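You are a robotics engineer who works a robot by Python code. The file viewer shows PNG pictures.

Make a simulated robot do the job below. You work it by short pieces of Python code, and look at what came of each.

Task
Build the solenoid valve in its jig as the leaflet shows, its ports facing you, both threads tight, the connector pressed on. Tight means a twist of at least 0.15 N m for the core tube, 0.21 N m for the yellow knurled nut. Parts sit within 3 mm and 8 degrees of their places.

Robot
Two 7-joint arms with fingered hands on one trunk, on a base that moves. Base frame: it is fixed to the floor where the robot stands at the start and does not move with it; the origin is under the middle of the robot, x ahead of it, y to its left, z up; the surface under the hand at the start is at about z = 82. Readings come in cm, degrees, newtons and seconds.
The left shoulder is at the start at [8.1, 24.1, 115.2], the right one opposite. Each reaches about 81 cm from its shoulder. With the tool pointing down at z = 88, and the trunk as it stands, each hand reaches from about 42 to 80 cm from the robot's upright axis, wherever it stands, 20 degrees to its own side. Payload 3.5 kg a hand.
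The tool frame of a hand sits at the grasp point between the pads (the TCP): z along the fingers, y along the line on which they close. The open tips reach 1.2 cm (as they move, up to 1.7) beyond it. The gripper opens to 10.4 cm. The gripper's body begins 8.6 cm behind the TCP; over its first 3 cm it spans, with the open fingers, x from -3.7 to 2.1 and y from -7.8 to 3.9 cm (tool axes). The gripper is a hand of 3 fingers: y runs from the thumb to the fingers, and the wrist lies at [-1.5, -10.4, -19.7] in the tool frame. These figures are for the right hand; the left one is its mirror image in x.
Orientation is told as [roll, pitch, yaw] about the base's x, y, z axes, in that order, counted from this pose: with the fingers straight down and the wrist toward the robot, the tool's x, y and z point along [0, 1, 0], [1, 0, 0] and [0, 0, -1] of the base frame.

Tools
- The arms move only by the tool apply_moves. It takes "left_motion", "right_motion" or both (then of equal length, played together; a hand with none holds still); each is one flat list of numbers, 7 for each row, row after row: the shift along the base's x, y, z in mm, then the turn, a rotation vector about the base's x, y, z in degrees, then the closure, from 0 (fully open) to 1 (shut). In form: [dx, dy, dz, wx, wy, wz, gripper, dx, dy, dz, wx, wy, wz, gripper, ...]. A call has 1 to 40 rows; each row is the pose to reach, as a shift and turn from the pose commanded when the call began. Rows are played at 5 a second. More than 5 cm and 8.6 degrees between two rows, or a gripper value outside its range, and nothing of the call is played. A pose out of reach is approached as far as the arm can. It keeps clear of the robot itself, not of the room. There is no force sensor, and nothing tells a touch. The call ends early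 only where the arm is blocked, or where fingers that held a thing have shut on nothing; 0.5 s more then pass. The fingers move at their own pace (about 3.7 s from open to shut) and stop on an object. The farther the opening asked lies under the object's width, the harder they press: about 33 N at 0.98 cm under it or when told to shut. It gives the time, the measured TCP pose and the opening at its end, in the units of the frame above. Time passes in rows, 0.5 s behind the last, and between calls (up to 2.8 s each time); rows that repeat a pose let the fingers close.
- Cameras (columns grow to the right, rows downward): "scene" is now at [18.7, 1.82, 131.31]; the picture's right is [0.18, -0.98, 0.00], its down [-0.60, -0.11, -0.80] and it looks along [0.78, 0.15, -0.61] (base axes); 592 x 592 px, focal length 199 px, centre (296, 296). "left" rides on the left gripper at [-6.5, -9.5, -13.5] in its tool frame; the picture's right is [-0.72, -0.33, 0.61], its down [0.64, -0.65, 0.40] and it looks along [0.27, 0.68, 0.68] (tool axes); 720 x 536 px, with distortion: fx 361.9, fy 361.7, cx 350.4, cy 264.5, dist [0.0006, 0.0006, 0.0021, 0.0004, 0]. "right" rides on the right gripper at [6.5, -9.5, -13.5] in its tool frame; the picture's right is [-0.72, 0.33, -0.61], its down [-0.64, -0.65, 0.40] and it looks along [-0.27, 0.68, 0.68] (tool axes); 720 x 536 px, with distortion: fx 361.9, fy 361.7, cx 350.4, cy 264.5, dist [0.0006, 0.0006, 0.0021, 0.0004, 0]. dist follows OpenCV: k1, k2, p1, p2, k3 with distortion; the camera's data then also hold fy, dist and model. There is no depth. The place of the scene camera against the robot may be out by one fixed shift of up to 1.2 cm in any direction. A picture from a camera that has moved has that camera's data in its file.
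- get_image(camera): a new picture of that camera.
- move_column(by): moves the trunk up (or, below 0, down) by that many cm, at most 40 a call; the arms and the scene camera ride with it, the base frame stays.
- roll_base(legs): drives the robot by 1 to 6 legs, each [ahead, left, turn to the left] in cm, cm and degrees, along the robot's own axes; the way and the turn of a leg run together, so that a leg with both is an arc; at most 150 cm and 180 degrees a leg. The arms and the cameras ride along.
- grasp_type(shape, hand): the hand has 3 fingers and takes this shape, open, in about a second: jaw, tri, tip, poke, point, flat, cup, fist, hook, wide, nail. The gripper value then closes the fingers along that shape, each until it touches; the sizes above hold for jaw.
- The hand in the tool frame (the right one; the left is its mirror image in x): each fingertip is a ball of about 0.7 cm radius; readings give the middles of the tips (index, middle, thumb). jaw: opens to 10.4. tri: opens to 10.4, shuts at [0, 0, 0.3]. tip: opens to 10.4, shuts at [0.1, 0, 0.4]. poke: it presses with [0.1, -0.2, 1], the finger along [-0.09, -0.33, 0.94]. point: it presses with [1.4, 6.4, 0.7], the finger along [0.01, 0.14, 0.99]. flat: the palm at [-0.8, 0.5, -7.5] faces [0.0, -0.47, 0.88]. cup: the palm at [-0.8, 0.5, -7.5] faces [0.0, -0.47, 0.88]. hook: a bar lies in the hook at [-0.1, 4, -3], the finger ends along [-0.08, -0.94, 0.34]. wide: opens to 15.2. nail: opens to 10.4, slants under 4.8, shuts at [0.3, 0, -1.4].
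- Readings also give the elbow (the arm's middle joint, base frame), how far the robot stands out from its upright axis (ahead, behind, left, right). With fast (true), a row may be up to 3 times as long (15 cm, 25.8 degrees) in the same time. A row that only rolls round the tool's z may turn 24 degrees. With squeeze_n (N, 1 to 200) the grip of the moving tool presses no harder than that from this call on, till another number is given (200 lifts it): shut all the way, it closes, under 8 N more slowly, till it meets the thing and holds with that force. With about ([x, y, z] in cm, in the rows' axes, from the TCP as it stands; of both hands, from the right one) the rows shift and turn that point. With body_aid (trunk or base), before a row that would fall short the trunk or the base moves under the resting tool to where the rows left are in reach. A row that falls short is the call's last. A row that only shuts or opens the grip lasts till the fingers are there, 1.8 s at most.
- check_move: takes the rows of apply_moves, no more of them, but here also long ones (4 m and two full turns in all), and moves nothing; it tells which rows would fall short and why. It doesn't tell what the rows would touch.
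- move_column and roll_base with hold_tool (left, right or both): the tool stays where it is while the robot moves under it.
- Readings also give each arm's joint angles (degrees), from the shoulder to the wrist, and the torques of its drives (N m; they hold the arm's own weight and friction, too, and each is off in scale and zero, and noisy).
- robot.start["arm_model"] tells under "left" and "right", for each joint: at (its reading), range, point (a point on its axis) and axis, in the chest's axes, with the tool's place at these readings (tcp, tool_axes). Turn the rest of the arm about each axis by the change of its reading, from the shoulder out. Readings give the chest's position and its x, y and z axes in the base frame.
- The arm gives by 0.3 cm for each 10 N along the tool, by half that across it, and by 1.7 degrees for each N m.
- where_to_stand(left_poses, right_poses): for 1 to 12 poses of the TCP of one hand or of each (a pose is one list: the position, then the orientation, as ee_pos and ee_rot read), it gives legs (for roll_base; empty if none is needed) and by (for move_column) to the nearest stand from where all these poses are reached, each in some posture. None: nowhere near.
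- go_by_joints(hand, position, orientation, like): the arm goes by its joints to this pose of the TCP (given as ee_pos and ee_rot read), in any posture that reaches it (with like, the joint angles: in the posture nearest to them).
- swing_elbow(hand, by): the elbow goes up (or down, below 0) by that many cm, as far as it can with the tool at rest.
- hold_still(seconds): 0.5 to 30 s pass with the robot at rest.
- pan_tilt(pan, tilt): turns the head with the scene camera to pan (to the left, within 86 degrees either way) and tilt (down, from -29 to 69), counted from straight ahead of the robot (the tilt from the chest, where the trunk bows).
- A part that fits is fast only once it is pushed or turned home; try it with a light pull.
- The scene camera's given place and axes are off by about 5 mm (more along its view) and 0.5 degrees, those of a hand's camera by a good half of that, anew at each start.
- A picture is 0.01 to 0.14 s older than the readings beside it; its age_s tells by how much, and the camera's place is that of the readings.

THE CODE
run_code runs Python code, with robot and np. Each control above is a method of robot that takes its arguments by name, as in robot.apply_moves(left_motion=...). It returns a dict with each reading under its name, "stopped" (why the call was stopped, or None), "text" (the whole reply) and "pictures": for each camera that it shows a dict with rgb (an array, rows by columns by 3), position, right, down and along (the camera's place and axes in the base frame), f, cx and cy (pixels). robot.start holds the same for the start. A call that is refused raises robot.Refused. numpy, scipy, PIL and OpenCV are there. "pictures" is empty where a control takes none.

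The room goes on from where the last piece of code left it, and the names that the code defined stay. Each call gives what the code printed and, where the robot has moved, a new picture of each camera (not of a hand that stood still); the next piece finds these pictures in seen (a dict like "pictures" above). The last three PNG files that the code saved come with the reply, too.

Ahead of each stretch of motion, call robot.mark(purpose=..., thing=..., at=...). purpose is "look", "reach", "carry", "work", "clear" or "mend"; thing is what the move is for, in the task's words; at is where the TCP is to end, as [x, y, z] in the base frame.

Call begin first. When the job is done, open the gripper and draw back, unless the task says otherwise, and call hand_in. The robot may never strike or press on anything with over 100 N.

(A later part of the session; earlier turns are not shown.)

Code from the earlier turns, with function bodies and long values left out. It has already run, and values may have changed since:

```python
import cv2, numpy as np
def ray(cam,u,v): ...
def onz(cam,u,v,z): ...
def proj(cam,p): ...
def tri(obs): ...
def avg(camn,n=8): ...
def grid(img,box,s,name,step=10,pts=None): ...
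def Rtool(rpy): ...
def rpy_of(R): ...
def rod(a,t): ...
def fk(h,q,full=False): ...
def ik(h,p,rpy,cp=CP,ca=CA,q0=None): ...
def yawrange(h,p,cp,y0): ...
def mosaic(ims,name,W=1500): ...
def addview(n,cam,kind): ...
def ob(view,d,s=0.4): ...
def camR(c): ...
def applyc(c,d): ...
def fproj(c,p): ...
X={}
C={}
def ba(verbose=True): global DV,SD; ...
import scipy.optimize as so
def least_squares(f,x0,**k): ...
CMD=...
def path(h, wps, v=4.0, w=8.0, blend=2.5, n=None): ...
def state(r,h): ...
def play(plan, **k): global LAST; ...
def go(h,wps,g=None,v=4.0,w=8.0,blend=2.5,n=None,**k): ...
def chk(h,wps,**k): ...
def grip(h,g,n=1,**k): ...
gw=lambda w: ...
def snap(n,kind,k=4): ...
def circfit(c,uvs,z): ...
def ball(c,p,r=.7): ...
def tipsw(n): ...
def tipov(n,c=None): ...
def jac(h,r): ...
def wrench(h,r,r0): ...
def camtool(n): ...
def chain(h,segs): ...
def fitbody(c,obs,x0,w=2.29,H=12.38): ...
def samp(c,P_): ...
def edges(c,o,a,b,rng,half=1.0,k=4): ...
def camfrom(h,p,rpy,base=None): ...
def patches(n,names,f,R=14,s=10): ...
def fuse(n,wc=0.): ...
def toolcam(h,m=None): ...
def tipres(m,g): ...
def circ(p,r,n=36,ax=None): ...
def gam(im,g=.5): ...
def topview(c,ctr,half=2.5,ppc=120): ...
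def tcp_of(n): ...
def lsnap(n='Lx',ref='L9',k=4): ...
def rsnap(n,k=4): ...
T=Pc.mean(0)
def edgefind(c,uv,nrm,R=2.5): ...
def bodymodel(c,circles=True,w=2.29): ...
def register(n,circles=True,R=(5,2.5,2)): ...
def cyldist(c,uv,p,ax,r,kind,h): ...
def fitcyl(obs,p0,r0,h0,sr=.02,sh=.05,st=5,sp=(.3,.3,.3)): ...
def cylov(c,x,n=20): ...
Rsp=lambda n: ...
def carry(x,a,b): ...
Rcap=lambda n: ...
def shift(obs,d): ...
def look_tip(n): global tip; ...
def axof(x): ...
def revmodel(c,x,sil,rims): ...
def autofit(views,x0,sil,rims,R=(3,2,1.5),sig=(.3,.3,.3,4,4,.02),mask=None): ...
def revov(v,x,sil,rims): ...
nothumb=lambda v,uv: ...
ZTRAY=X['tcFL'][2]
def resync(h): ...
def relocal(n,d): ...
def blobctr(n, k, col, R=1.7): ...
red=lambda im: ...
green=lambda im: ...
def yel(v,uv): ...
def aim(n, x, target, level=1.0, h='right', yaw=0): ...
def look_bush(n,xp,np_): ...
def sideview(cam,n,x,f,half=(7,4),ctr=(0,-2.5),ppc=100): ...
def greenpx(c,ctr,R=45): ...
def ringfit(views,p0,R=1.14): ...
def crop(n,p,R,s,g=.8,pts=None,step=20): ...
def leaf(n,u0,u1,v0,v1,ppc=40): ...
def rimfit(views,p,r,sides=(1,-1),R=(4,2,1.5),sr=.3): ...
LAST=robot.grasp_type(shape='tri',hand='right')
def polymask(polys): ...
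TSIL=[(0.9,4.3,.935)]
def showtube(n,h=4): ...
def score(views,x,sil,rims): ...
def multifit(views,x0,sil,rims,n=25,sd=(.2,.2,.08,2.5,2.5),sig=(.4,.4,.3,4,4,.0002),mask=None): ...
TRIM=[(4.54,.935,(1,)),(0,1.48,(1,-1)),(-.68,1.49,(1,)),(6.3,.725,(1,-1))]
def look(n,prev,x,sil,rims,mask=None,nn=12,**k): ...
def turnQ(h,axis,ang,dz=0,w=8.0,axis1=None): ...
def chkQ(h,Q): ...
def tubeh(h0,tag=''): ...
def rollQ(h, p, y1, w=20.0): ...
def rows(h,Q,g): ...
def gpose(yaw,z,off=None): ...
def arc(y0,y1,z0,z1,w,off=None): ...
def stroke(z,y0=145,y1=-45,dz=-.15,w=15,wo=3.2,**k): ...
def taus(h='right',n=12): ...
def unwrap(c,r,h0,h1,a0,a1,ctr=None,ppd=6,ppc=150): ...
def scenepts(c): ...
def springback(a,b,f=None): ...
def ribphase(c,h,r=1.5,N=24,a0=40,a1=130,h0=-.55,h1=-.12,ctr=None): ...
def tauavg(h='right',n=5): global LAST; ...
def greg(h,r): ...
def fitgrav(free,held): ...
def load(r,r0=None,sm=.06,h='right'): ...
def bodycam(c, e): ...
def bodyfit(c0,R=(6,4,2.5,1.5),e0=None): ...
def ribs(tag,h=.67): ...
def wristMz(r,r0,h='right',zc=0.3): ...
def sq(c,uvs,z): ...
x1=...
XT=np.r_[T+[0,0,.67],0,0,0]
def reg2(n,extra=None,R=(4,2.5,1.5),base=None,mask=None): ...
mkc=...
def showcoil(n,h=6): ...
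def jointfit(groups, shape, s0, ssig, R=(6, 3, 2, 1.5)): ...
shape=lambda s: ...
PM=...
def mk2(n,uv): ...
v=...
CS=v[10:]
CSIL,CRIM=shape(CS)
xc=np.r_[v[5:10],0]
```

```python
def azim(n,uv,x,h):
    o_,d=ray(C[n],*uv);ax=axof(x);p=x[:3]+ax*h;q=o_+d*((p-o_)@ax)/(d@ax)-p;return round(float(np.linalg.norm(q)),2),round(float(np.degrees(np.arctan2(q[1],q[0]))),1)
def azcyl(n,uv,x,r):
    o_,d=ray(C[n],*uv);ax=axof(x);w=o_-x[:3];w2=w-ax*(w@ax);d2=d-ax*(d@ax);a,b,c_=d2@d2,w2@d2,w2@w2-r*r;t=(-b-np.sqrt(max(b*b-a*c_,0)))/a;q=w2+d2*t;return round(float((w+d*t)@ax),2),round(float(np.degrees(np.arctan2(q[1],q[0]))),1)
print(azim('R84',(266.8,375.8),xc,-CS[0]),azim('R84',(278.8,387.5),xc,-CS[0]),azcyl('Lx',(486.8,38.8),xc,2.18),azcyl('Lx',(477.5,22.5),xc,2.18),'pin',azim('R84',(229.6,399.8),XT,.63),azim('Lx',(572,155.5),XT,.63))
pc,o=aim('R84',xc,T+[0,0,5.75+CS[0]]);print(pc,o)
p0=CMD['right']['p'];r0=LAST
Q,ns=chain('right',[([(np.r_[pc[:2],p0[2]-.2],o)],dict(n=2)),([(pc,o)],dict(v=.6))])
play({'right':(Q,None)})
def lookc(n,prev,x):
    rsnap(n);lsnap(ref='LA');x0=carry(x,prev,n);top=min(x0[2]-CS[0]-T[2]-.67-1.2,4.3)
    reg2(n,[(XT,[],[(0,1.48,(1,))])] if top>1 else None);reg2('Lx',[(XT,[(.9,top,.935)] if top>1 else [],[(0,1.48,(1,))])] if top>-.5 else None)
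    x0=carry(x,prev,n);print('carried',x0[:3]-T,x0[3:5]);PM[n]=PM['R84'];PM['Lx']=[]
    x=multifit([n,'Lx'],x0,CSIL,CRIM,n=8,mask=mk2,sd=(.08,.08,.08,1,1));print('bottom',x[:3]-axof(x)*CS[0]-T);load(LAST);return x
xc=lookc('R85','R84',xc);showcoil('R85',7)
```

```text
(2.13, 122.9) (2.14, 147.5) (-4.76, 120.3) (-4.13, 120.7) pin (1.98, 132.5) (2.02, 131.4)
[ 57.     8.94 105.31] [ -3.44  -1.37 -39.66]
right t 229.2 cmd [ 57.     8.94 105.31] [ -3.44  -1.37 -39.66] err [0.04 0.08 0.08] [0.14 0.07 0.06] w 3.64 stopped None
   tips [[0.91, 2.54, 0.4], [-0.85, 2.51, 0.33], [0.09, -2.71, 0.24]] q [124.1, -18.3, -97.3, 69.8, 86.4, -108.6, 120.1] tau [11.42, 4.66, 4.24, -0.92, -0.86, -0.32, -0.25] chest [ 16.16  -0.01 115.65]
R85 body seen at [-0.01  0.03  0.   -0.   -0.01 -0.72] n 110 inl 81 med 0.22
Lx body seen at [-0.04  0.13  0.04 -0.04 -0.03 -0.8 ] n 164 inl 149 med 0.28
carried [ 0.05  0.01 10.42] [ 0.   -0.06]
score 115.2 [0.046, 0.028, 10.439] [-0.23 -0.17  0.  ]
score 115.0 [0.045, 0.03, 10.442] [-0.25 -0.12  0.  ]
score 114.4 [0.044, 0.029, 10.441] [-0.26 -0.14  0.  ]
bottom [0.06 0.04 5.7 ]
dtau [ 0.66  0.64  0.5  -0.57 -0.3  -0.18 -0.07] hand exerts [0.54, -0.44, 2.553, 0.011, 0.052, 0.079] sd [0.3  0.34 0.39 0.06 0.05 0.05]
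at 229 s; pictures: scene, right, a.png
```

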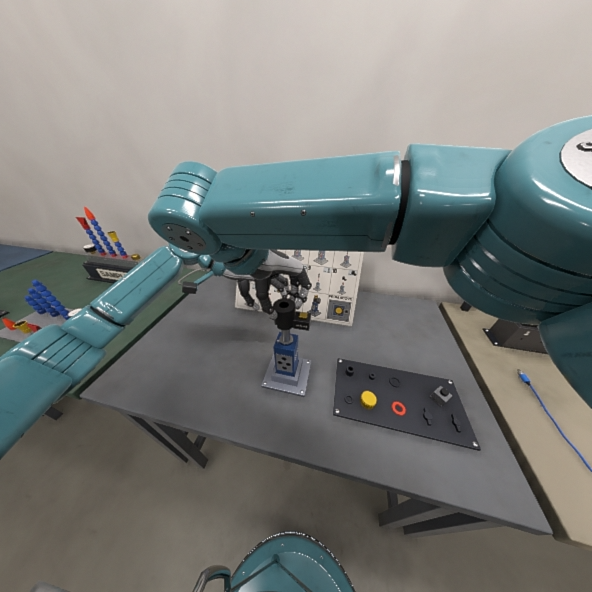

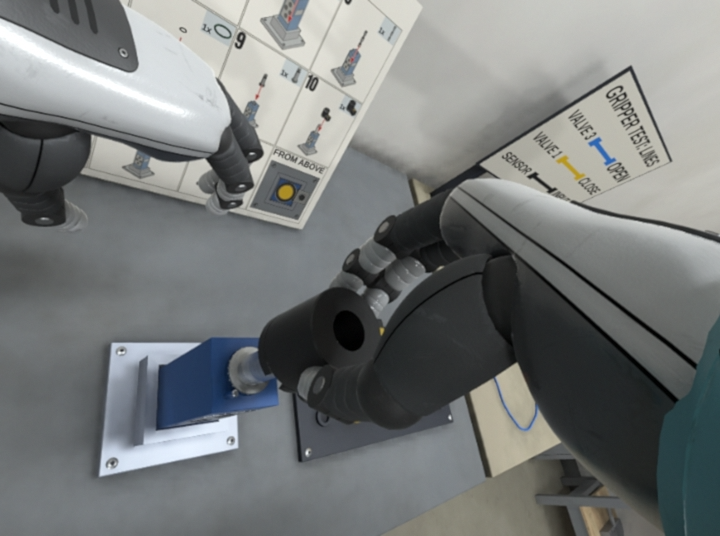

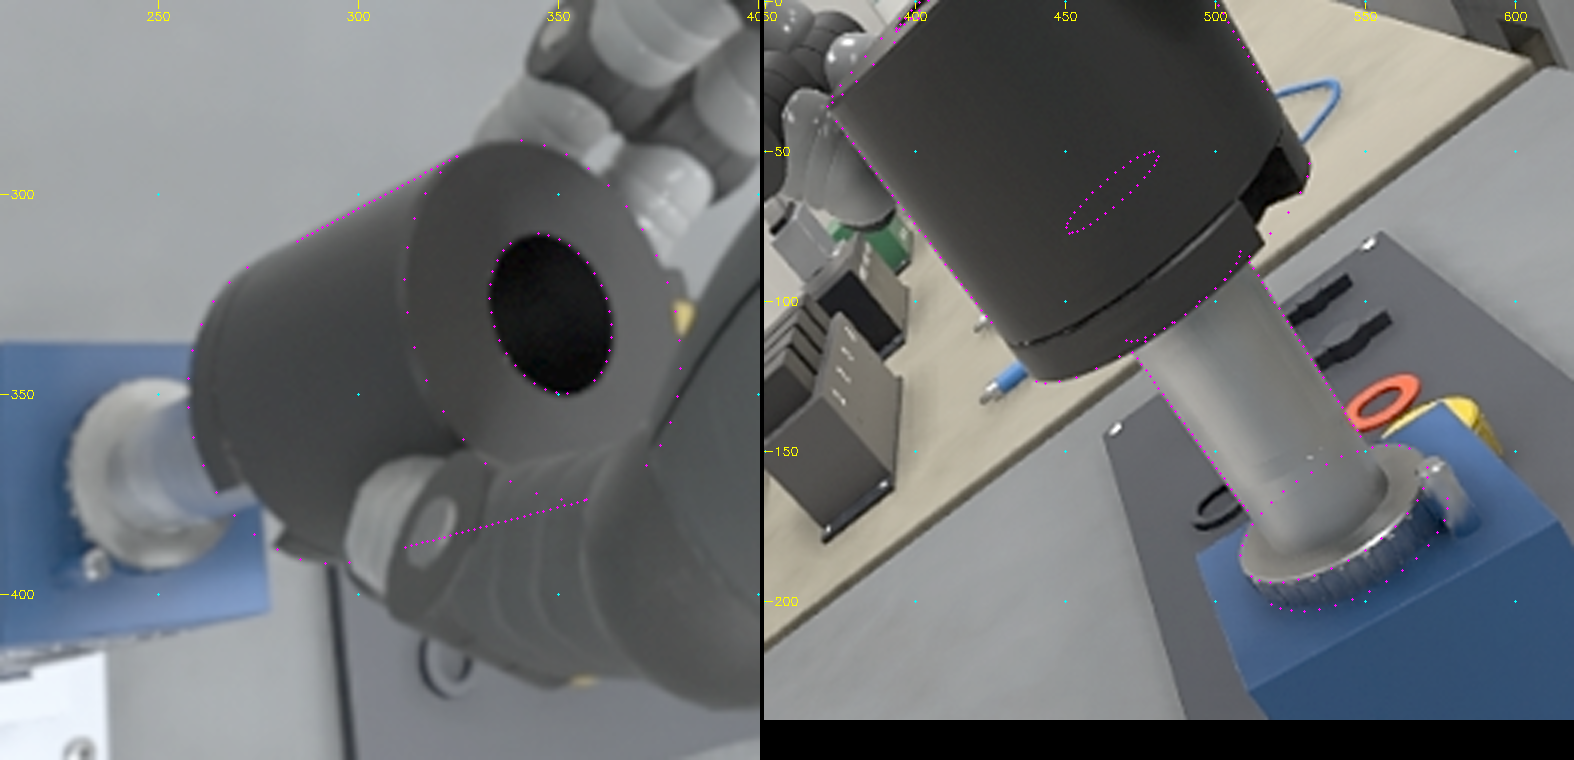

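```python
pc,o=aim('R85',xc,T+[0.01,0.01,4.6+CS[0]],level=.5,yaw=-2);print(pc,o)
p0=CMD['right']['p']
go('right',[(np.r_[pc[:2],p0[2]-.25],o),(pc,o)],v=.35,blend=.05)
xc=lookc('R86','R85',xc)
b=(xc[:3]-axof(xc)*CS[0]-T)[2]
if b<4.8:
    pc,o=aim('R86',xc,T+[0,0,1.6+CS[0]],level=.5);print(pc,o)
    go('right',[(pc,o)],v=.7)
    xc=lookc('R87','R86',xc);showcoil('R87',3)
else: showcoil('R86',6)
```

```text
[ 56.96   8.92 104.21] [ -3.58  -1.34 -41.66]
right t 230.4 cmd [ 56.96   8.92 104.21] [ -3.58  -1.34 -41.66] err [ 0.01 -0.    0.13] [-0.02 -0.16  0.16] w 3.64 stopped None
   tips [[0.91, 2.54, 0.4], [-0.85, 2.51, 0.33], [0.09, -2.71, 0.24]] q [122.9, -19.2, -98.2, 68.9, 86.2, -108.9, 121.8] tau [11.43, 4.58, 4.47, -0.83, -0.93, -0.35, -0.13] chest [ 16.16  -0.   115.65]
R86 body seen at [-0.01  0.04 -0.04 -0.02 -0.   -1.05] n 102 inl 79 med 0.23
Lx body seen at [-0.03  0.06 -0.01 -0.03  0.   -0.81] n 145 inl 112 med 0.40
carried [0.05 0.01 9.36] [-0.26  0.13]
score 130.4 [0.024, 0.082, 9.439] [-0.29  1.01  0.  ]
score 130.4 [0.024, 0.083, 9.44] [-0.28  1.02  0.  ]
score 130.4 [0.024, 0.082, 9.439] [-0.29  1.02  0.  ]
bottom [ 0.05 -0.    4.7 ]
dtau [ 0.65  0.67  0.75 -0.52 -0.38 -0.19  0.05] hand exerts [0.514, 0.003, 2.994, 0.006, 0.017, -0.031] sd [0.3  0.34 0.39 0.06 0.05 0.05]
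[ 56.94   8.84 101.11] [ -3.3   -0.89 -41.66]
right t 232.3 cmd [ 56.94   8.84 101.11] [ -3.3   -0.89 -41.66] err [ 0.1  -0.03 -0.01] [-0.   -0.21  0.16] w 3.64 stopped None
   tips [[0.91, 2.54, 0.4], [-0.85, 2.51, 0.33], [0.09, -2.71, 0.24]] q [117.3, -18.5, -97.9, 71.2, 81.6, -108.9, 124.5] tau [11.91, 3.21, 5.01, -0.49, -0.91, -0.19, -0.13] chest [ 16.17  -0.02 115.61]
R87 body seen at [-0.04 -0.05 -0.04  0.   -0.01 -0.8 ] n 69 inl 65 med 0.13
Lx body seen at [-0.05 -0.01 -0.    0.01 -0.01 -0.91] n 98 inl 80 med 0.31
carried [0.03 0.08 6.19] [-0.15  0.53]
score 103.6 [0.03, 0.031, 6.174] [ 0.08 -0.53  0.  ]
score 100.4 [0.037, 0.029, 6.179] [ 0.24 -0.6   0.  ]
score 95.8 [0.072, 0.005, 6.193] [ 0.83 -1.01  0.  ]
bottom [0.02 0.07 1.43]
dtau [ 1.03  0.1   1.   -0.53 -0.37 -0.01  0.05] hand exerts [0.404, 1.066, 3.456, -0.007, 0.023, -0.024] sd [0.29 0.34 0.39 0.06 0.05 0.05]
at 232 s; pictures: scene, right, a.png
```

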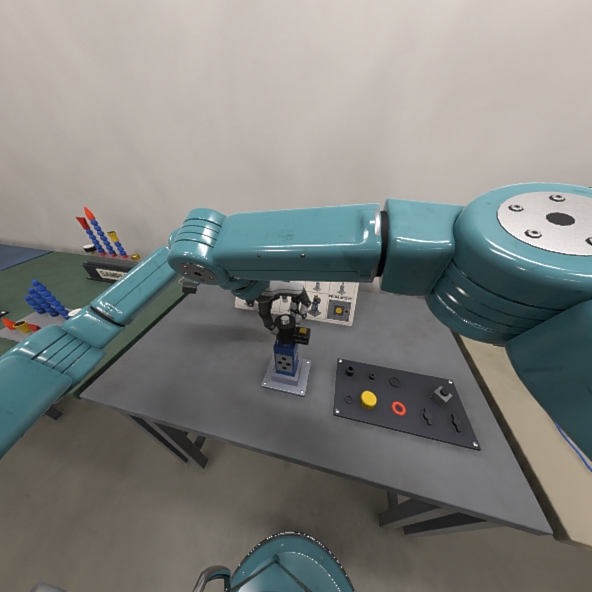

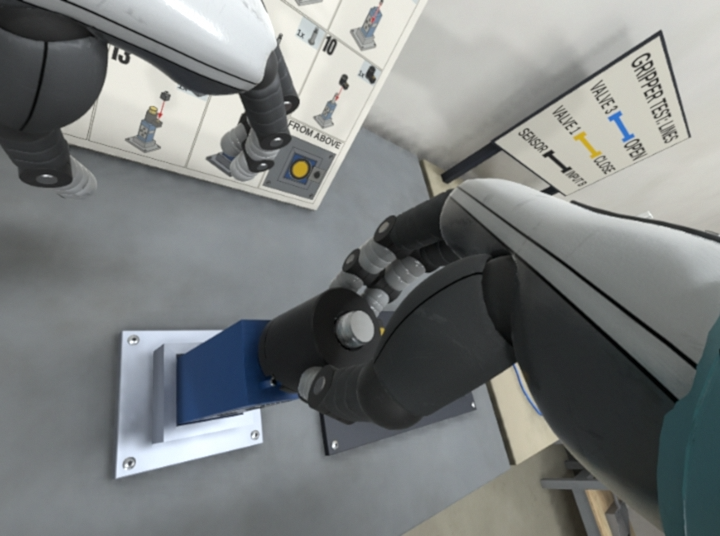

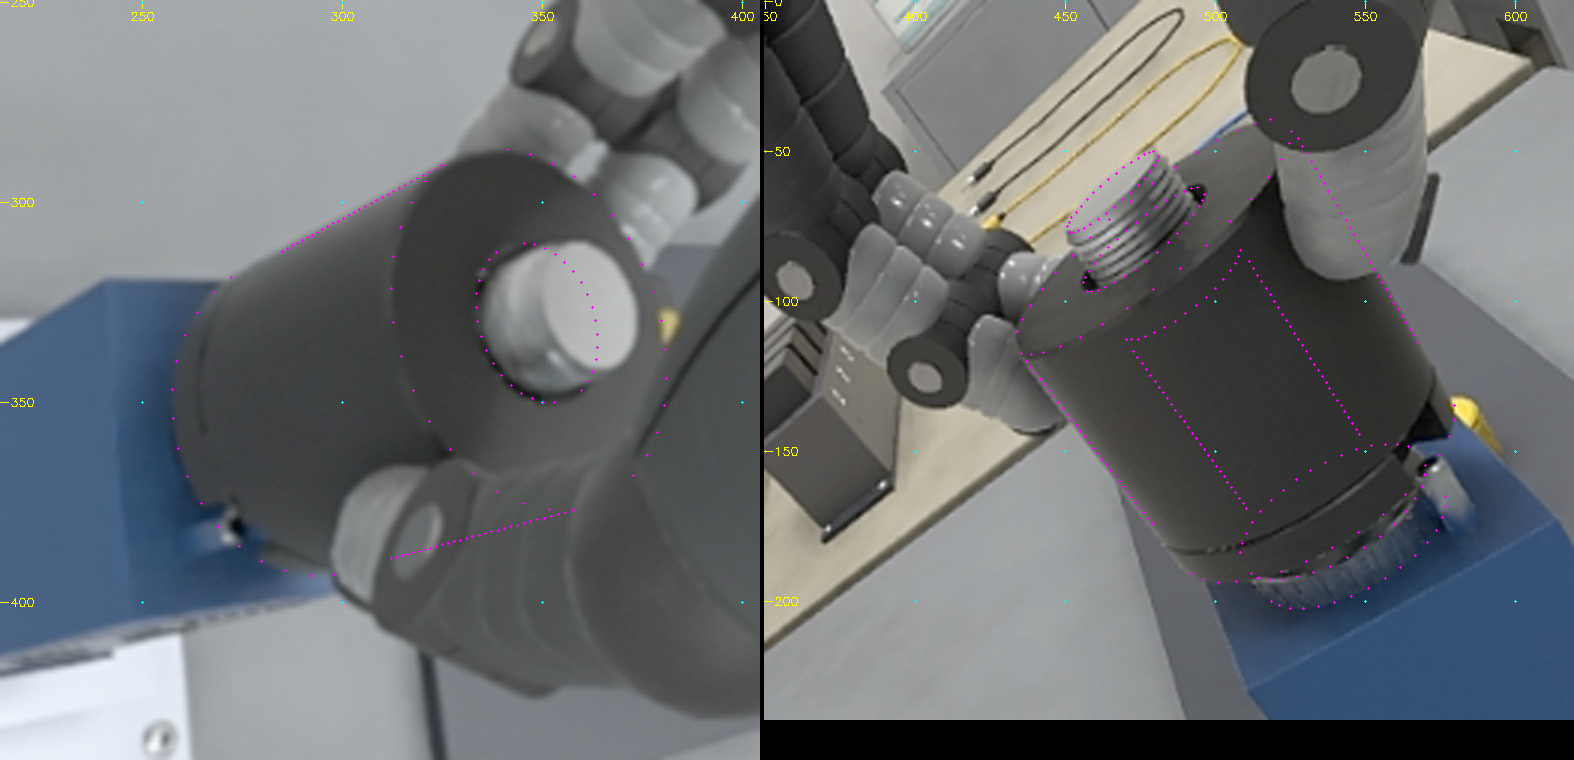

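```python
print(azim('R87',(265.3,376),xc,-CS[0]),azim('R87',(278,388),xc,-CS[0]),azcyl('Lx',(568,162),xc,2.18),azcyl('Lx',(578.3,145),xc,2.18))
go('right',[(CMD['right']['p']+[-.02,-.02,-.92],None)],n=4)
xc=lookc('R88','R87',xc);b=(xc[:3]-axof(xc)*CS[0]-T)[2]
if b<.85:
    robot.mark(purpose='clear',thing='coil',at=(CMD['right']['p']+[0,0,5]).tolist())
    grip('right',gw(5.8));xc=lookc('R89','R88',xc);showcoil('R89',3)
else: showcoil('R88',3)
```

```text
(2.18, 119.4) (2.15, 144.6) (-4.83, 120.3) (-4.78, 145.3)
right t 233.3 cmd [ 56.92   8.82 100.19] [ -3.3   -0.89 -41.66] err [ 0.01 -0.02  0.22] [-0.   -0.31  0.26] w 3.62 stopped None
   tips [[0.91, 2.54, 0.4], [-0.8, 2.54, 0.34], [0.14, -2.77, 0.21]] q [116.5, -18.4, -98.4, 71.7, 81.0, -108.5, 125.2] tau [10.85, 3.28, 4.06, -0.08, -0.61, -0.11, -0.14] chest [ 16.14  -0.02 115.62]
R88 body seen at [-0.04 -0.08 -0.04 -0.   -0.01 -0.58] n 69 inl 64 med 0.17
Lx body seen at [-0.01 -0.02 -0.03  0.01 -0.   -0.64] n 75 inl 72 med 0.20
carried [ 0.03 -0.02  5.46] [ 0.02 -0.49]
score 107.2 [0.039, 0.045, 5.498] [ 0.14 -0.31  0.  ]
score 106.7 [0.034, 0.049, 5.499] [ 0.07 -0.32  0.  ]
score 106.5 [0.027, 0.057, 5.51] [-0.04 -0.22  0.  ]
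bottom [0.03 0.07 0.76]
dtau [-0.05  0.29  0.03 -0.16 -0.07  0.08  0.04] hand exerts [0.579, 0.208, -0.166, 0.019, 0.025, -0.036] sd [0.29 0.33 0.39 0.06 0.05 0.05]
right t 234.6 cmd [ 56.92   8.82 100.19] [ -3.3   -0.89 -41.66] err [ 0.08 -0.12 -0.01] [-0.1  -0.31  0.16] w 5.66 stopped None
   tips [[0.88, 3.48, 0.41], [-0.83, 3.62, 0.39], [-0.01, -3.69, 0.29]] q [116.3, -18.5, -98.6, 71.8, 81.0, -108.4, 125.3] tau [11.09, 2.62, 4.23, 0.08, -0.5, -0.26, -0.21] chest [ 16.15  -0.01 115.62]
R89 body seen at [ 0.   -0.17  0.   -0.   -0.01 -0.71] n 62 inl 59 med 0.10
Lx body seen at [-0.02 -0.03 -0.02  0.02 -0.   -0.66] n 76 inl 72 med 0.29
carried [0.03 0.05 5.29] [ 0.15 -0.22]
score 131.4 [0.028, 0.051, 5.518] [ 0.02 -0.47  0.  ]
score 131.1 [0.027, 0.052, 5.514] [-0.  -0.5  0. ]
score 131.0 [0.03, 0.048, 5.521] [ 0.05 -0.48  0.  ]
bottom [0.03 0.09 0.78]
dtau [ 0.2  -0.35  0.19 -0.    0.04 -0.07 -0.03] hand exerts [-0.618, 0.09, 0.794, -0.023, -0.01, 0.009] sd [0.29 0.33 0.39 0.06 0.05 0.05]
at 235 s; pictures: scene, right, a.png
```

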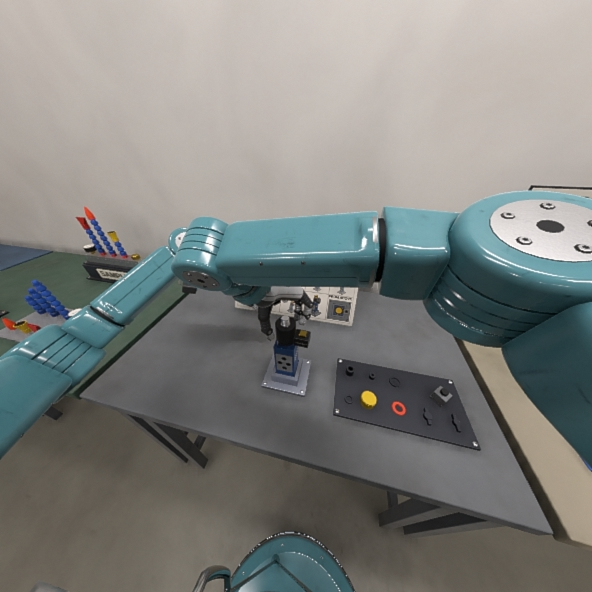

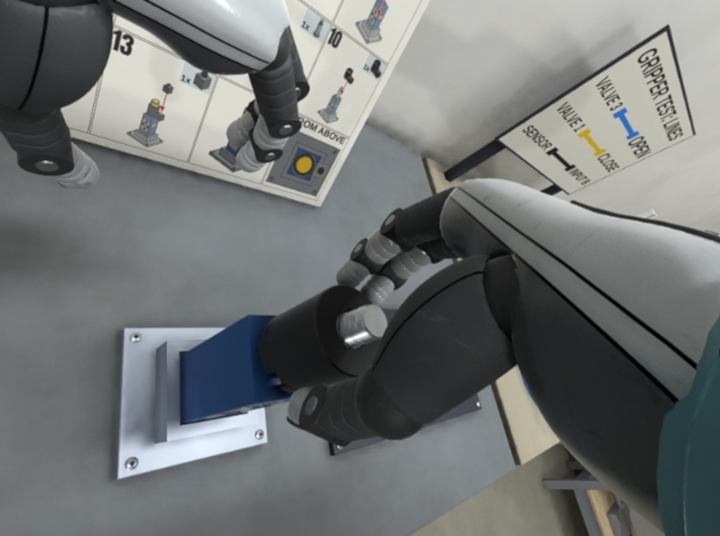

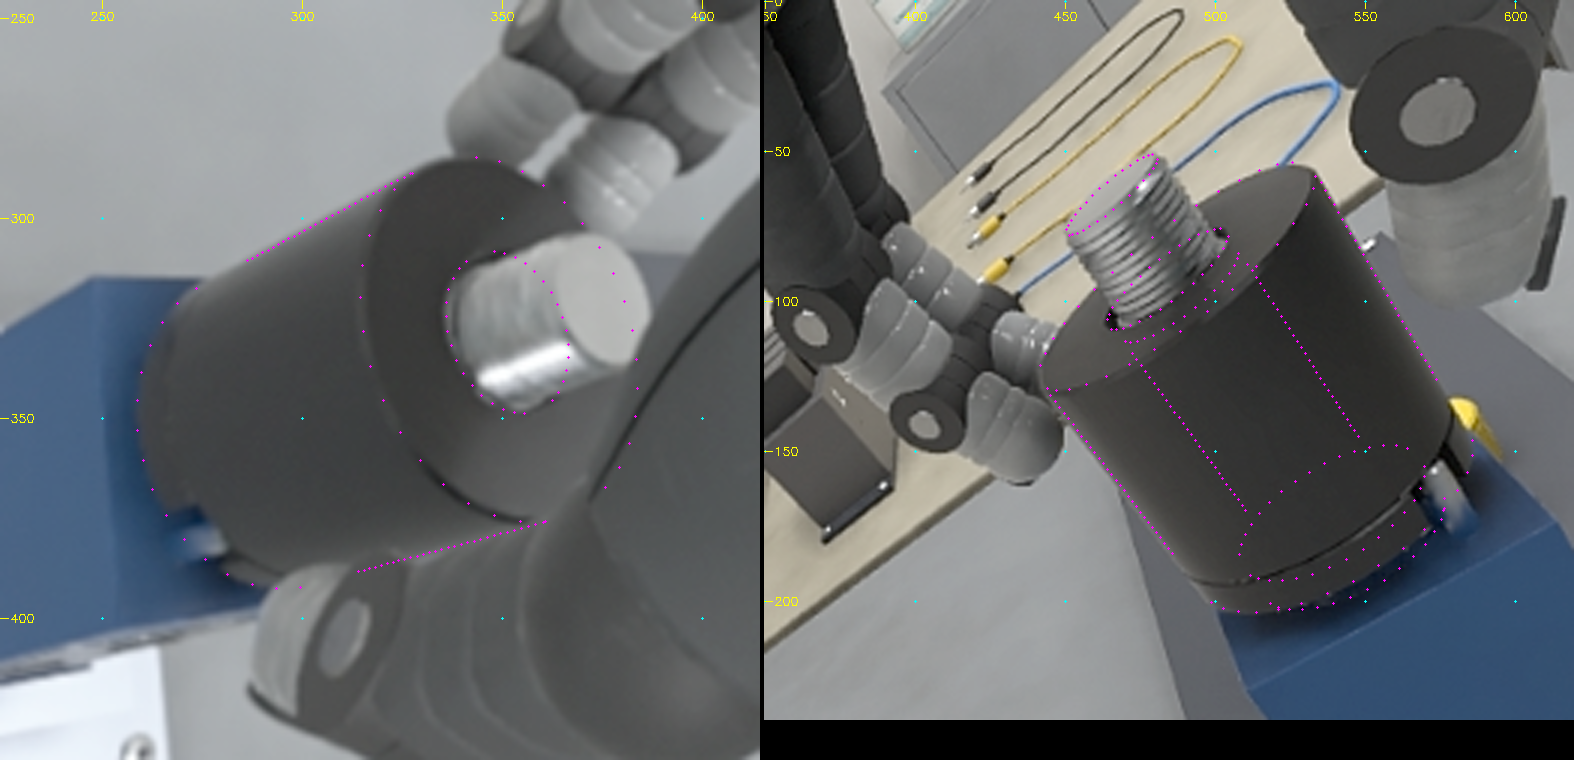

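```python
XC=np.r_[T+[0,0,5.5],0,0,0]
pw=np.r_[X['washer'][:2],81.8]-Rtool([0,0,10])@np.array([0.2,-0.08,0])
robot.mark(purpose='reach',thing='red washer',at=pw.tolist())
p0=CMD['right']['p']
Q=path('right',[(p0+[0,0,6.8],[-2,0,-37]),([54.5,-8,103],[0,0,-8]),(pw+[0,0,9],8),(pw+[0,0,3.7],10)],v=3.4,blend=2.2)
play({'right':(Q,None)})
LAST=robot.grasp_type(shape='nail',hand='right');CMD['right']['g']=0
Q=path('right',[(pw+[0,0,1.6],10)],n=12);Q[:,2]=85.5-2.1*np.linspace(1/12,1,12)**2.2
play({'right':(Q,gw(3.9))})
c=rsnap('R90')
patches('R90',['trayNL','trayFL','trayFR','trayNR','sBR','tcFL','washer'],'b.png')
mosaic([crop('R90',X['washer'],80,6,g=.7,pts=np.vstack([fproj(c,circ(X['washer'],1.42)),tipov('R90')]))],'a.png')
```

```text
right t 238.0 cmd [ 52.88 -17.96  85.5 ] [ 0.  0. 10.] err [-0.02 -0.06  0.01] [-0.1  0.2 -0.2] w 5.68 stopped None
   tips [[0.88, 3.48, 0.41], [-0.83, 3.62, 0.39], [-0.01, -3.69, 0.29]] q [101.1, 54.4, -116.0, 136.3, 33.0, -66.9, 88.5] tau [8.51, 0.16, 4.55, 2.26, -0.6, 0.26, -0.17] chest [ 16.1   -0.03 115.61]
right t 242.9 cmd [ 52.88 -17.96  83.4 ] [ 0.  0. 10.] err [0.02 0.09 0.07] [-0.1  0.2 -0.2] w 4.05 stopped None
   tips [[0.14, 2.64, -1.39], [-0.94, -0.38, -4.67], [0.01, -2.7, -1.43]] q [97.7, 53.7, -116.7, 134.5, 29.0, -66.0, 89.7] tau [8.93, 0.15, 4.61, 2.77, -0.54, 0.15, -0.2] chest [ 16.1   -0.03 115.61]
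at 243 s; pictures: scene, right, b.png, a.png
```

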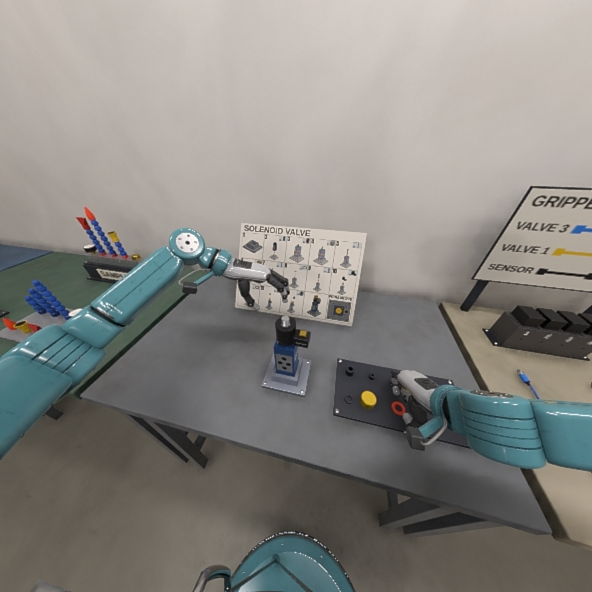

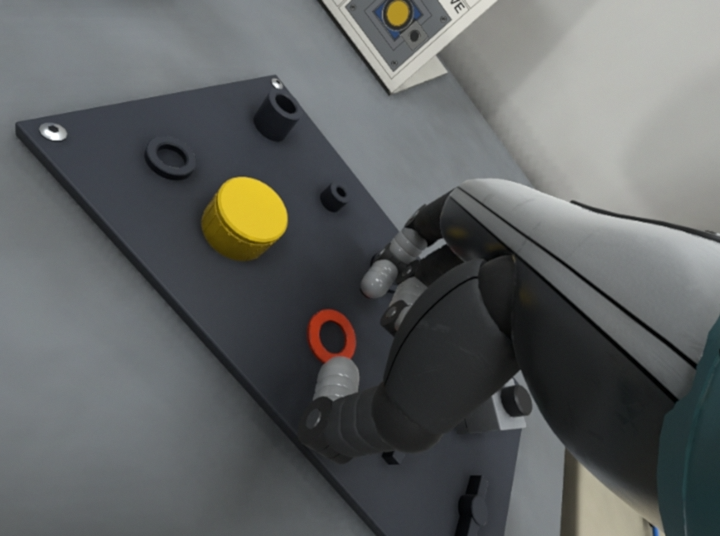

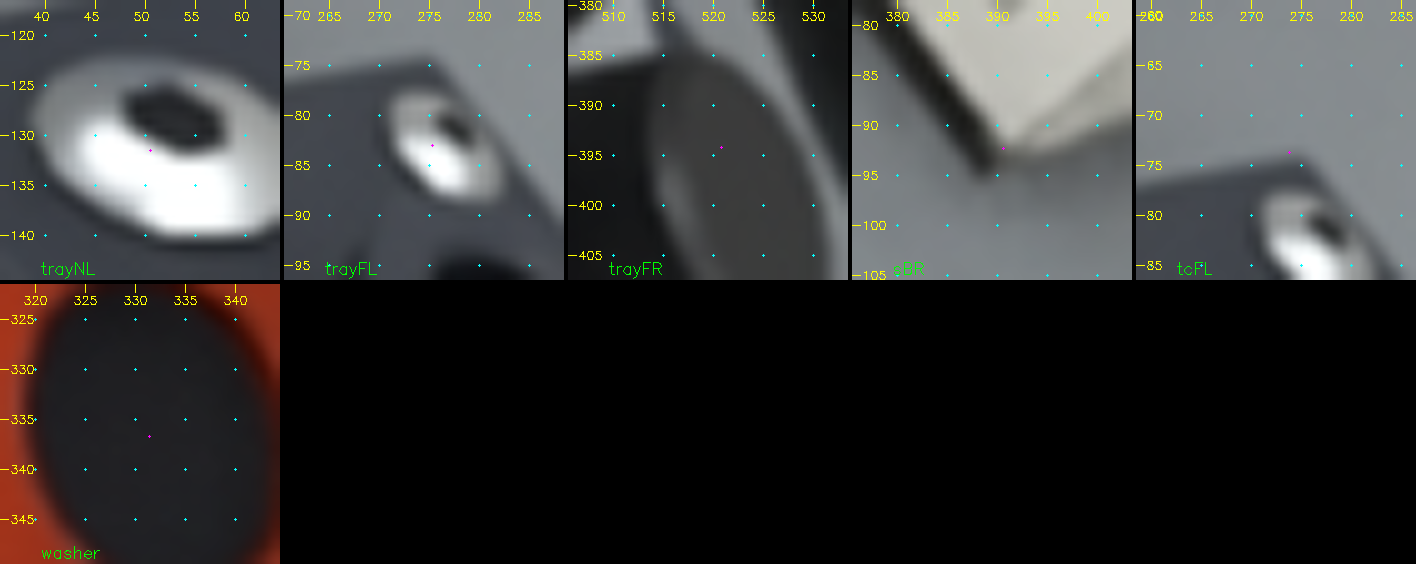

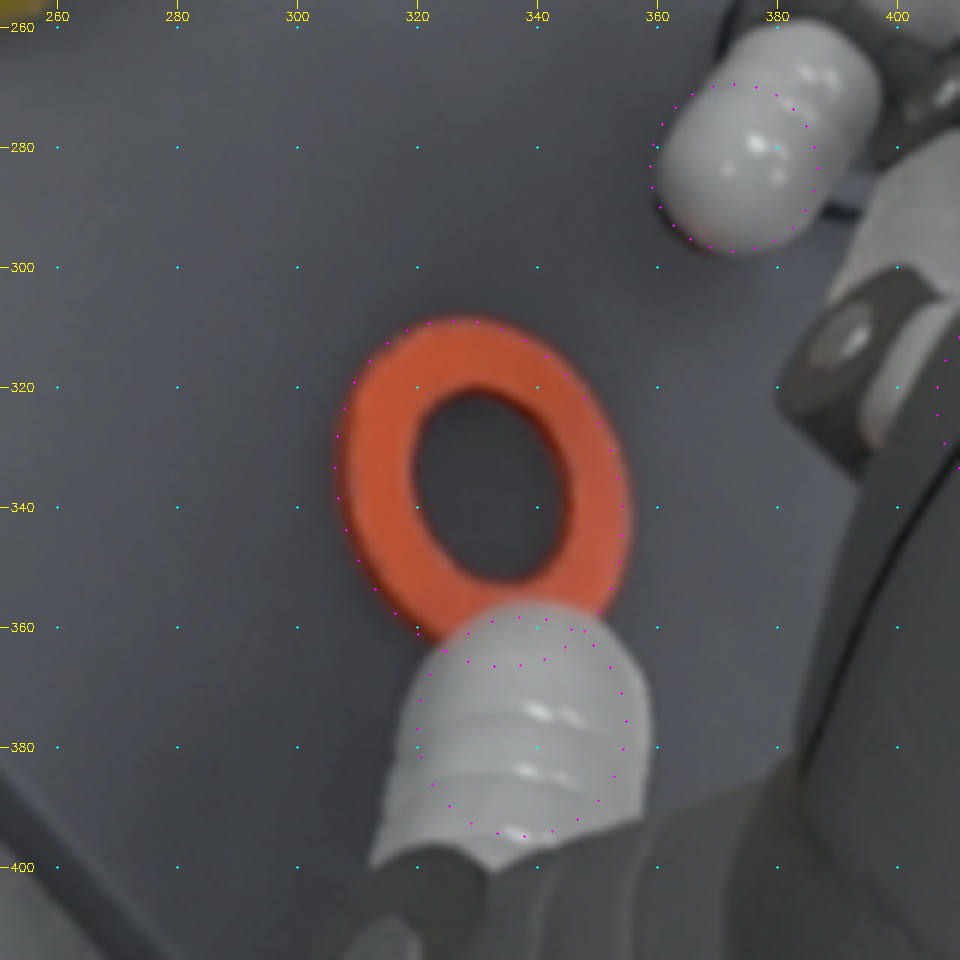

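```python
relocal('R90',{'trayNL':(52.5,131.2),'trayFL':(276.7,83),'sBR':(391,92.5),'tcFL':(275.2,73.7),'washer':(332.9,336.4)})
xw=rimfit(['R90','R62','R54'],X['washer'],1.42,R=(2,1.5));xw2=rimfit(['R90','R62','R54'],X['washer'],.82,R=(2,1.5))
xn=rimfit(['R90','R62','R54'],X['nut'],1.55,R=(3,1.5))
p_,R_=tcp_of('R90');print(p_,'washer in tool',R_.T@(xw[:3]-p_))
mosaic([crop(n,X['nut']-[0,0,1],55,6,g=.9,pts=np.vstack([fproj(C[n],circ(xn[:3],1.55+xn[5])),fproj(C[n],circ(np.r_[xn[:2],ZTRAY],1.62))])) for n in ('R90','R54')],'a.png')
```

```text
relocal [-0.07  0.01 -0.01  0.01 -0.01 -0.01] [ 0.12  0.07 -0.24 -0.01  0.34 -0.16 -0.27 -0.06 -0.11  0.08]
[52.822, -17.784, 82.937] r 1.405 med 0.17
[52.817, -17.788, 82.935] r 0.821 med 0.20
[52.99, -10.913, 84.743] r 1.613 med 0.22
[ 52.91 -17.92  83.38] washer in tool [ 0.15 -0.06  0.45]
at 243 s; pictures: a.png
```

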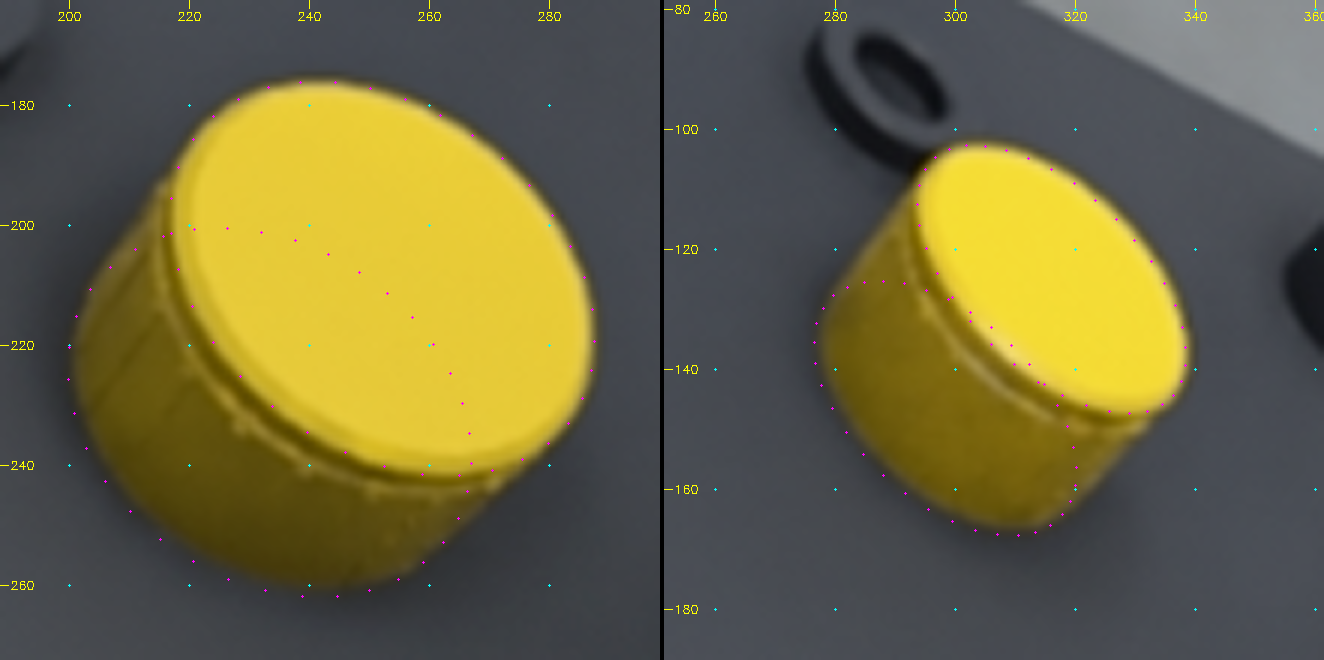

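```python
WASH0=xw[:3].copy();NUT0=xn[:3].copy();r0=LAST
go('right',[(CMD['right']['p']+[0.01,-0.03,-1.56],None)],v=.7)
w=load(LAST,r0);rsnap('R91');print(tcp_of('R91')[0])
if w[2]<-1.2:
    grip('right',1.0,squeeze_n=5);load(LAST,r0)
c=rsnap('R92')
mosaic([crop(n,WASH0,70,5,g=.7,pts=fproj(C[n],circ(WASH0,1.405))) for n in ('R91','R92')],'a.png')
```

```text
right t 244.0 cmd [ 52.89 -17.99  81.84] [ 0.  0. 10.] err [-0.02 -0.09  0.23] [ 0.1  0.  -0.1] w 4.09 stopped None
   tips [[0.12, 2.65, -1.52], [-0.94, -0.38, -4.67], [0.01, -2.7, -1.43]] q [95.1, 53.3, -117.1, 133.2, 26.0, -65.3, 90.5] tau [6.79, 1.03, 3.26, 2.66, -0.11, 0.24, -0.29] chest [ 16.08  -0.02 115.62]
dtau [-2.14  0.88 -1.35 -0.11  0.43  0.09 -0.09] hand exerts [-0.527, -0.338, -4.352, 0.092, -0.011, 0.113] sd [0.39 0.36 0.55 0.06 0.05 0.05]
[ 52.95 -18.04  82.06]
right t 245.7 cmd [ 52.89 -17.99  81.84] [ 0.  0. 10.] err [-0.06 -0.12  0.25] [ 0.1  0.1 -0.1] w 2.21 stopped None
   tips [[0.25, 1.84, -1.38], [-0.97, -0.31, -5.08], [0.16, -1.99, -1.54]] q [95.2, 53.4, -117.0, 133.2, 26.1, -65.2, 90.4] tau [7.52, 0.92, 3.1, 2.47, -0.03, 0.33, -0.25] chest [ 16.07  -0.03 115.61]
dtau [-1.41  0.77 -1.51 -0.3   0.51  0.18 -0.05] hand exerts [-0.315, -0.078, -4.367, 0.113, 0.054, 0.093] sd [0.39 0.36 0.55 0.06 0.05 0.05]
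at 246 s; pictures: scene, right, a.png
```

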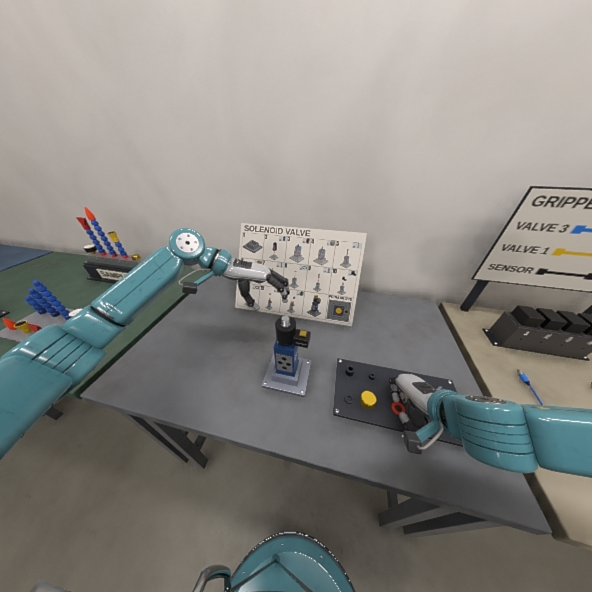

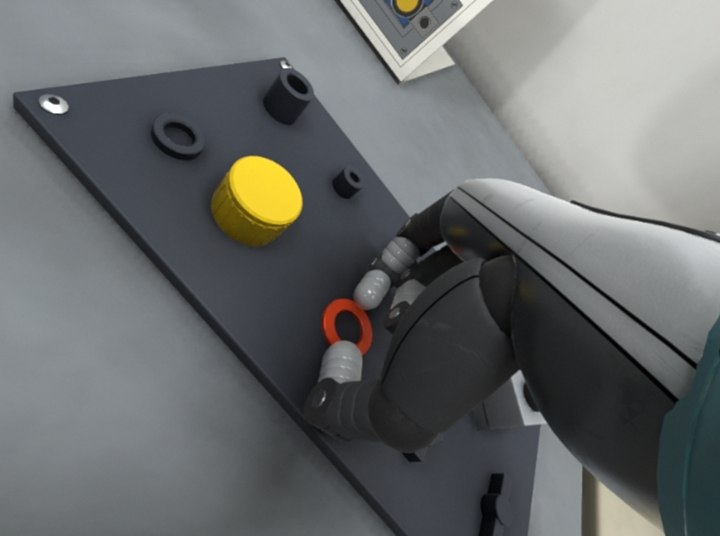

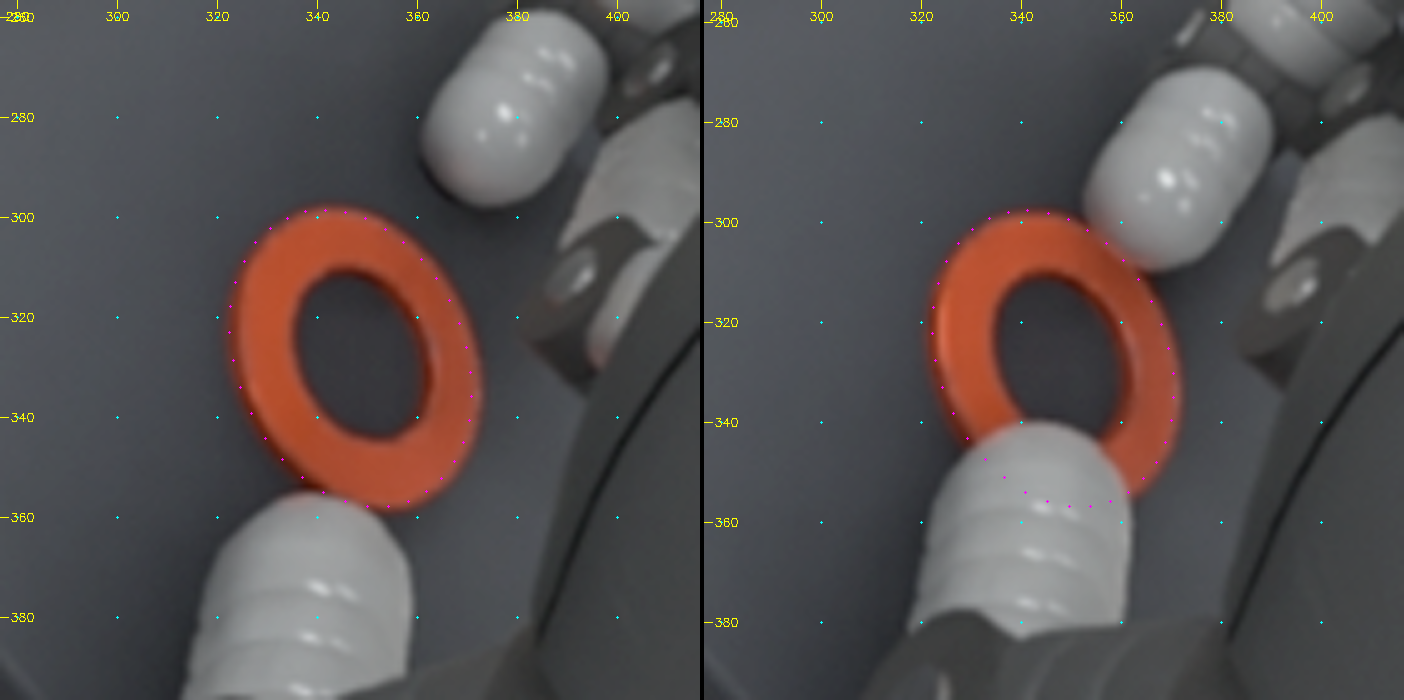

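```python
robot.mark(purpose='carry',thing='red washer',at=[57.2,8.7,100.4])
go('right',[(CMD['right']['p']+[0,0,2.6],None)],v=.8)
c=rsnap('R93');lsnap(ref='LA')
WRIM=[(0,1.405,(1,-1)),(0,.82,(1,-1))]
mkw=polymask({'R':[[(318,380),(324,350),(335,339),(350,337),(360,346),(366,380)],[(350,298),(360,270),(390,280),(375,312),(360,311)]]})
x0=carry(np.r_[WASH0,0,0,0],'R92','R93')
xw=autofit(['R93'],x0,[],WRIM,sig=(.2,.2,.1,10,10,.0002),mask=mkw);p_,R_=tcp_of('R93');print('in tool',R_.T@(xw[:3]-p_))
mosaic([crop('R93',xw[:3],70,5,g=.7,pts=revov('R93',xw,[],WRIM))],'a.png')
```

```text
right t 247.1 cmd [ 52.89 -17.99  84.44] [ 0.  0. 10.] err [-0.05 -0.05  0.07] [-0.1  0.2 -0.1] w 2.11 stopped None
   tips [[0.2, 1.77, -1.34], [-0.9, -0.37, -5.36], [0.16, -1.99, -1.54]] q [100.0, 54.2, -116.9, 136.0, 31.0, -66.6, 89.4] tau [8.87, 0.66, 4.73, 2.51, -0.5, 0.14, -0.21] chest [ 16.13  -0.02 115.51]
base-T [-4.487, -26.56, -10.017] lean [ 2.07 -0.25] dr -0.000 n {'R93': 46} inl 40 med 0.21
in tool [ 0.3  -0.13 -0.96]
at 247 s; pictures: scene, right, a.png
```

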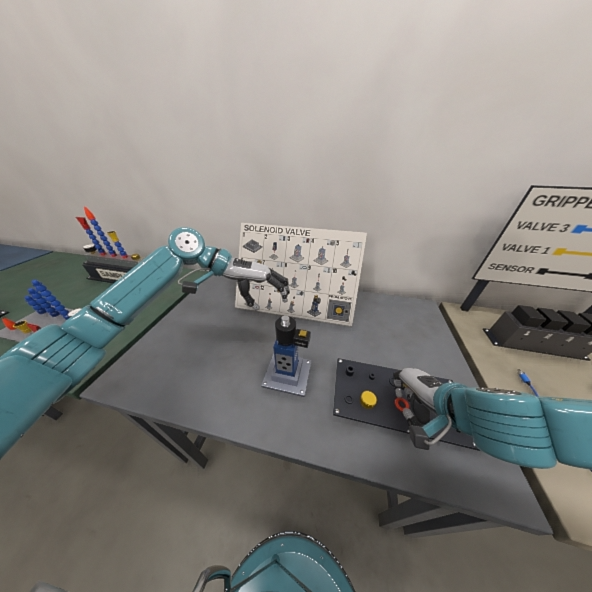

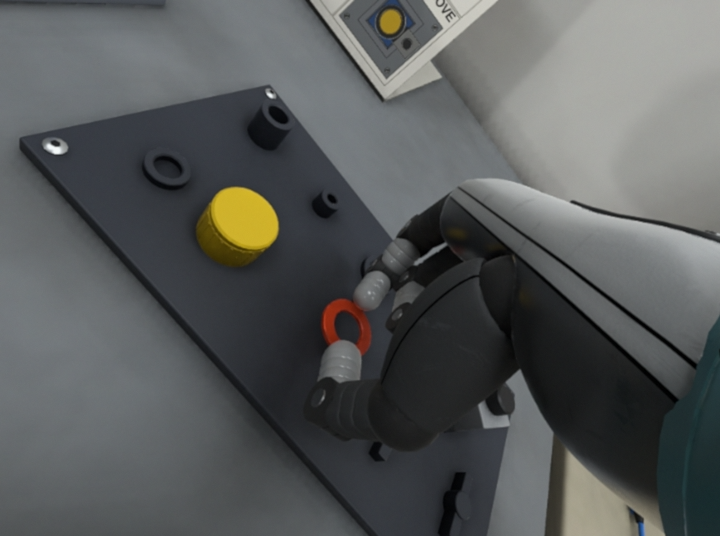

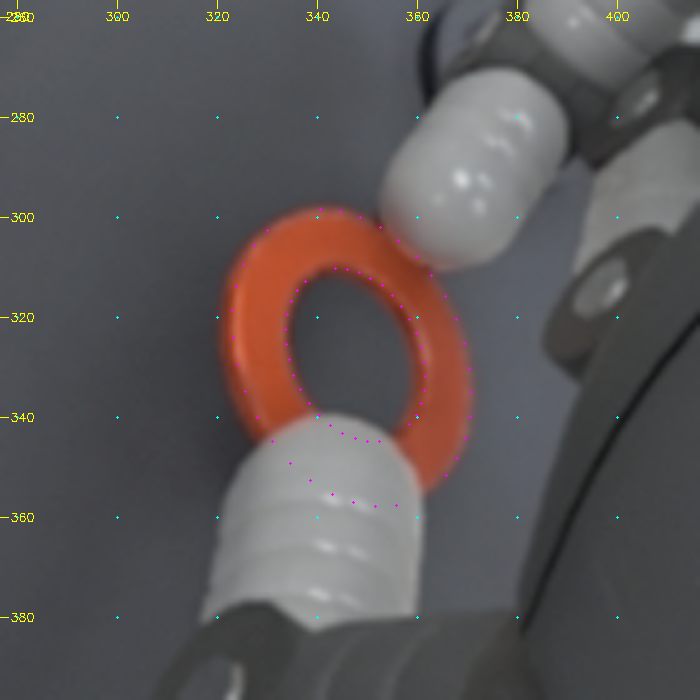

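```python
pg=T+[0.03,0.03,7.7]-Rtool([0,0,10])@np.array([.3,-.13,-.96])
p0=CMD['right']['p']
go('right',[(p0+[0,0.5,10],10),([55.5,-3,104.6],10),(pg+[0,0,2.2],10),(pg,10)],v=3.2,blend=3)
def lookj(n):
    rsnap(n);lsnap(ref='LA');ex=[(XC,[(-3.8,-1.0,2.17)],[(0,2.166,(1,))])]
    return reg2(n,ex,mask=mkr),reg2('Lx',ex)
mkr=polymask({'R':[[(300,420),(316,375),(324,350),(335,339),(350,337),(360,346),(385,340),(440,300),(440,450),(330,460)]]})
lookj('R94');x0=carry(xw,'R93','R94');print(x0[:3]-T,x0[3:5])
xw=multifit(['R94','Lx'],x0,[],WRIM,n=8,mask=mkw,sd=(.08,.08,.08,3,3),sig=(.3,.3,.3,8,8,.0002))
def showj(n,x,sil,rims,h=6): mosaic([crop(n,T+[0,0,h],65,5.5,g=.6,step=50,pts=np.vstack([revov(n,x,sil,rims),fproj(C[n],circ(T+[0,0,7.0],.725,20))])),grid(gam(C['Lx']['rgb'],.7),(395,0,555,150),5,None,50,pts=np.vstack([revov('Lx',x,sil,rims),fproj(C['Lx'],circ(T+[0,0,7.0],.725,20))]))],'a.png',W=1620)
showj('R94',xw,[],WRIM)
```

```text
right t 250.6 cmd [ 57.31   8.59 102.22] [ 0.  0. 10.] err [-0.05 -0.07  0.13] [-0.1  0.2 -0.1] w 2.11 stopped None
   tips [[0.2, 1.77, -1.34], [-0.9, -0.37, -5.36], [0.16, -1.99, -1.54]] q [120.1, 2.1, -97.0, 99.1, 72.0, -79.6, 90.8] tau [10.94, 1.94, 5.41, 0.04, -0.62, 0.1, -0.11] chest [ 16.1   -0.02 115.54]
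R94 body seen at [ 0.03 -0.05 -0.02  0.03 -0.05 -0.76] n 144 inl 115 med 0.20
Lx body seen at [ 0.    0.02  0.01  0.    0.04 -0.16] n 136 inl 98 med 0.23
[-0.03  0.03  7.76] [ 2.12 -0.15]
score 62.0 [-0.013, 0.049, 7.614] [ 1.99 -0.85 -0.  ]
score 60.8 [-0.022, 0.055, 7.618] [ 2.32 -0.8   0.  ]
score 60.5 [-0.02, 0.054, 7.617] [ 2.23 -0.83  0.  ]
at 251 s; pictures: scene, right, a.png
```

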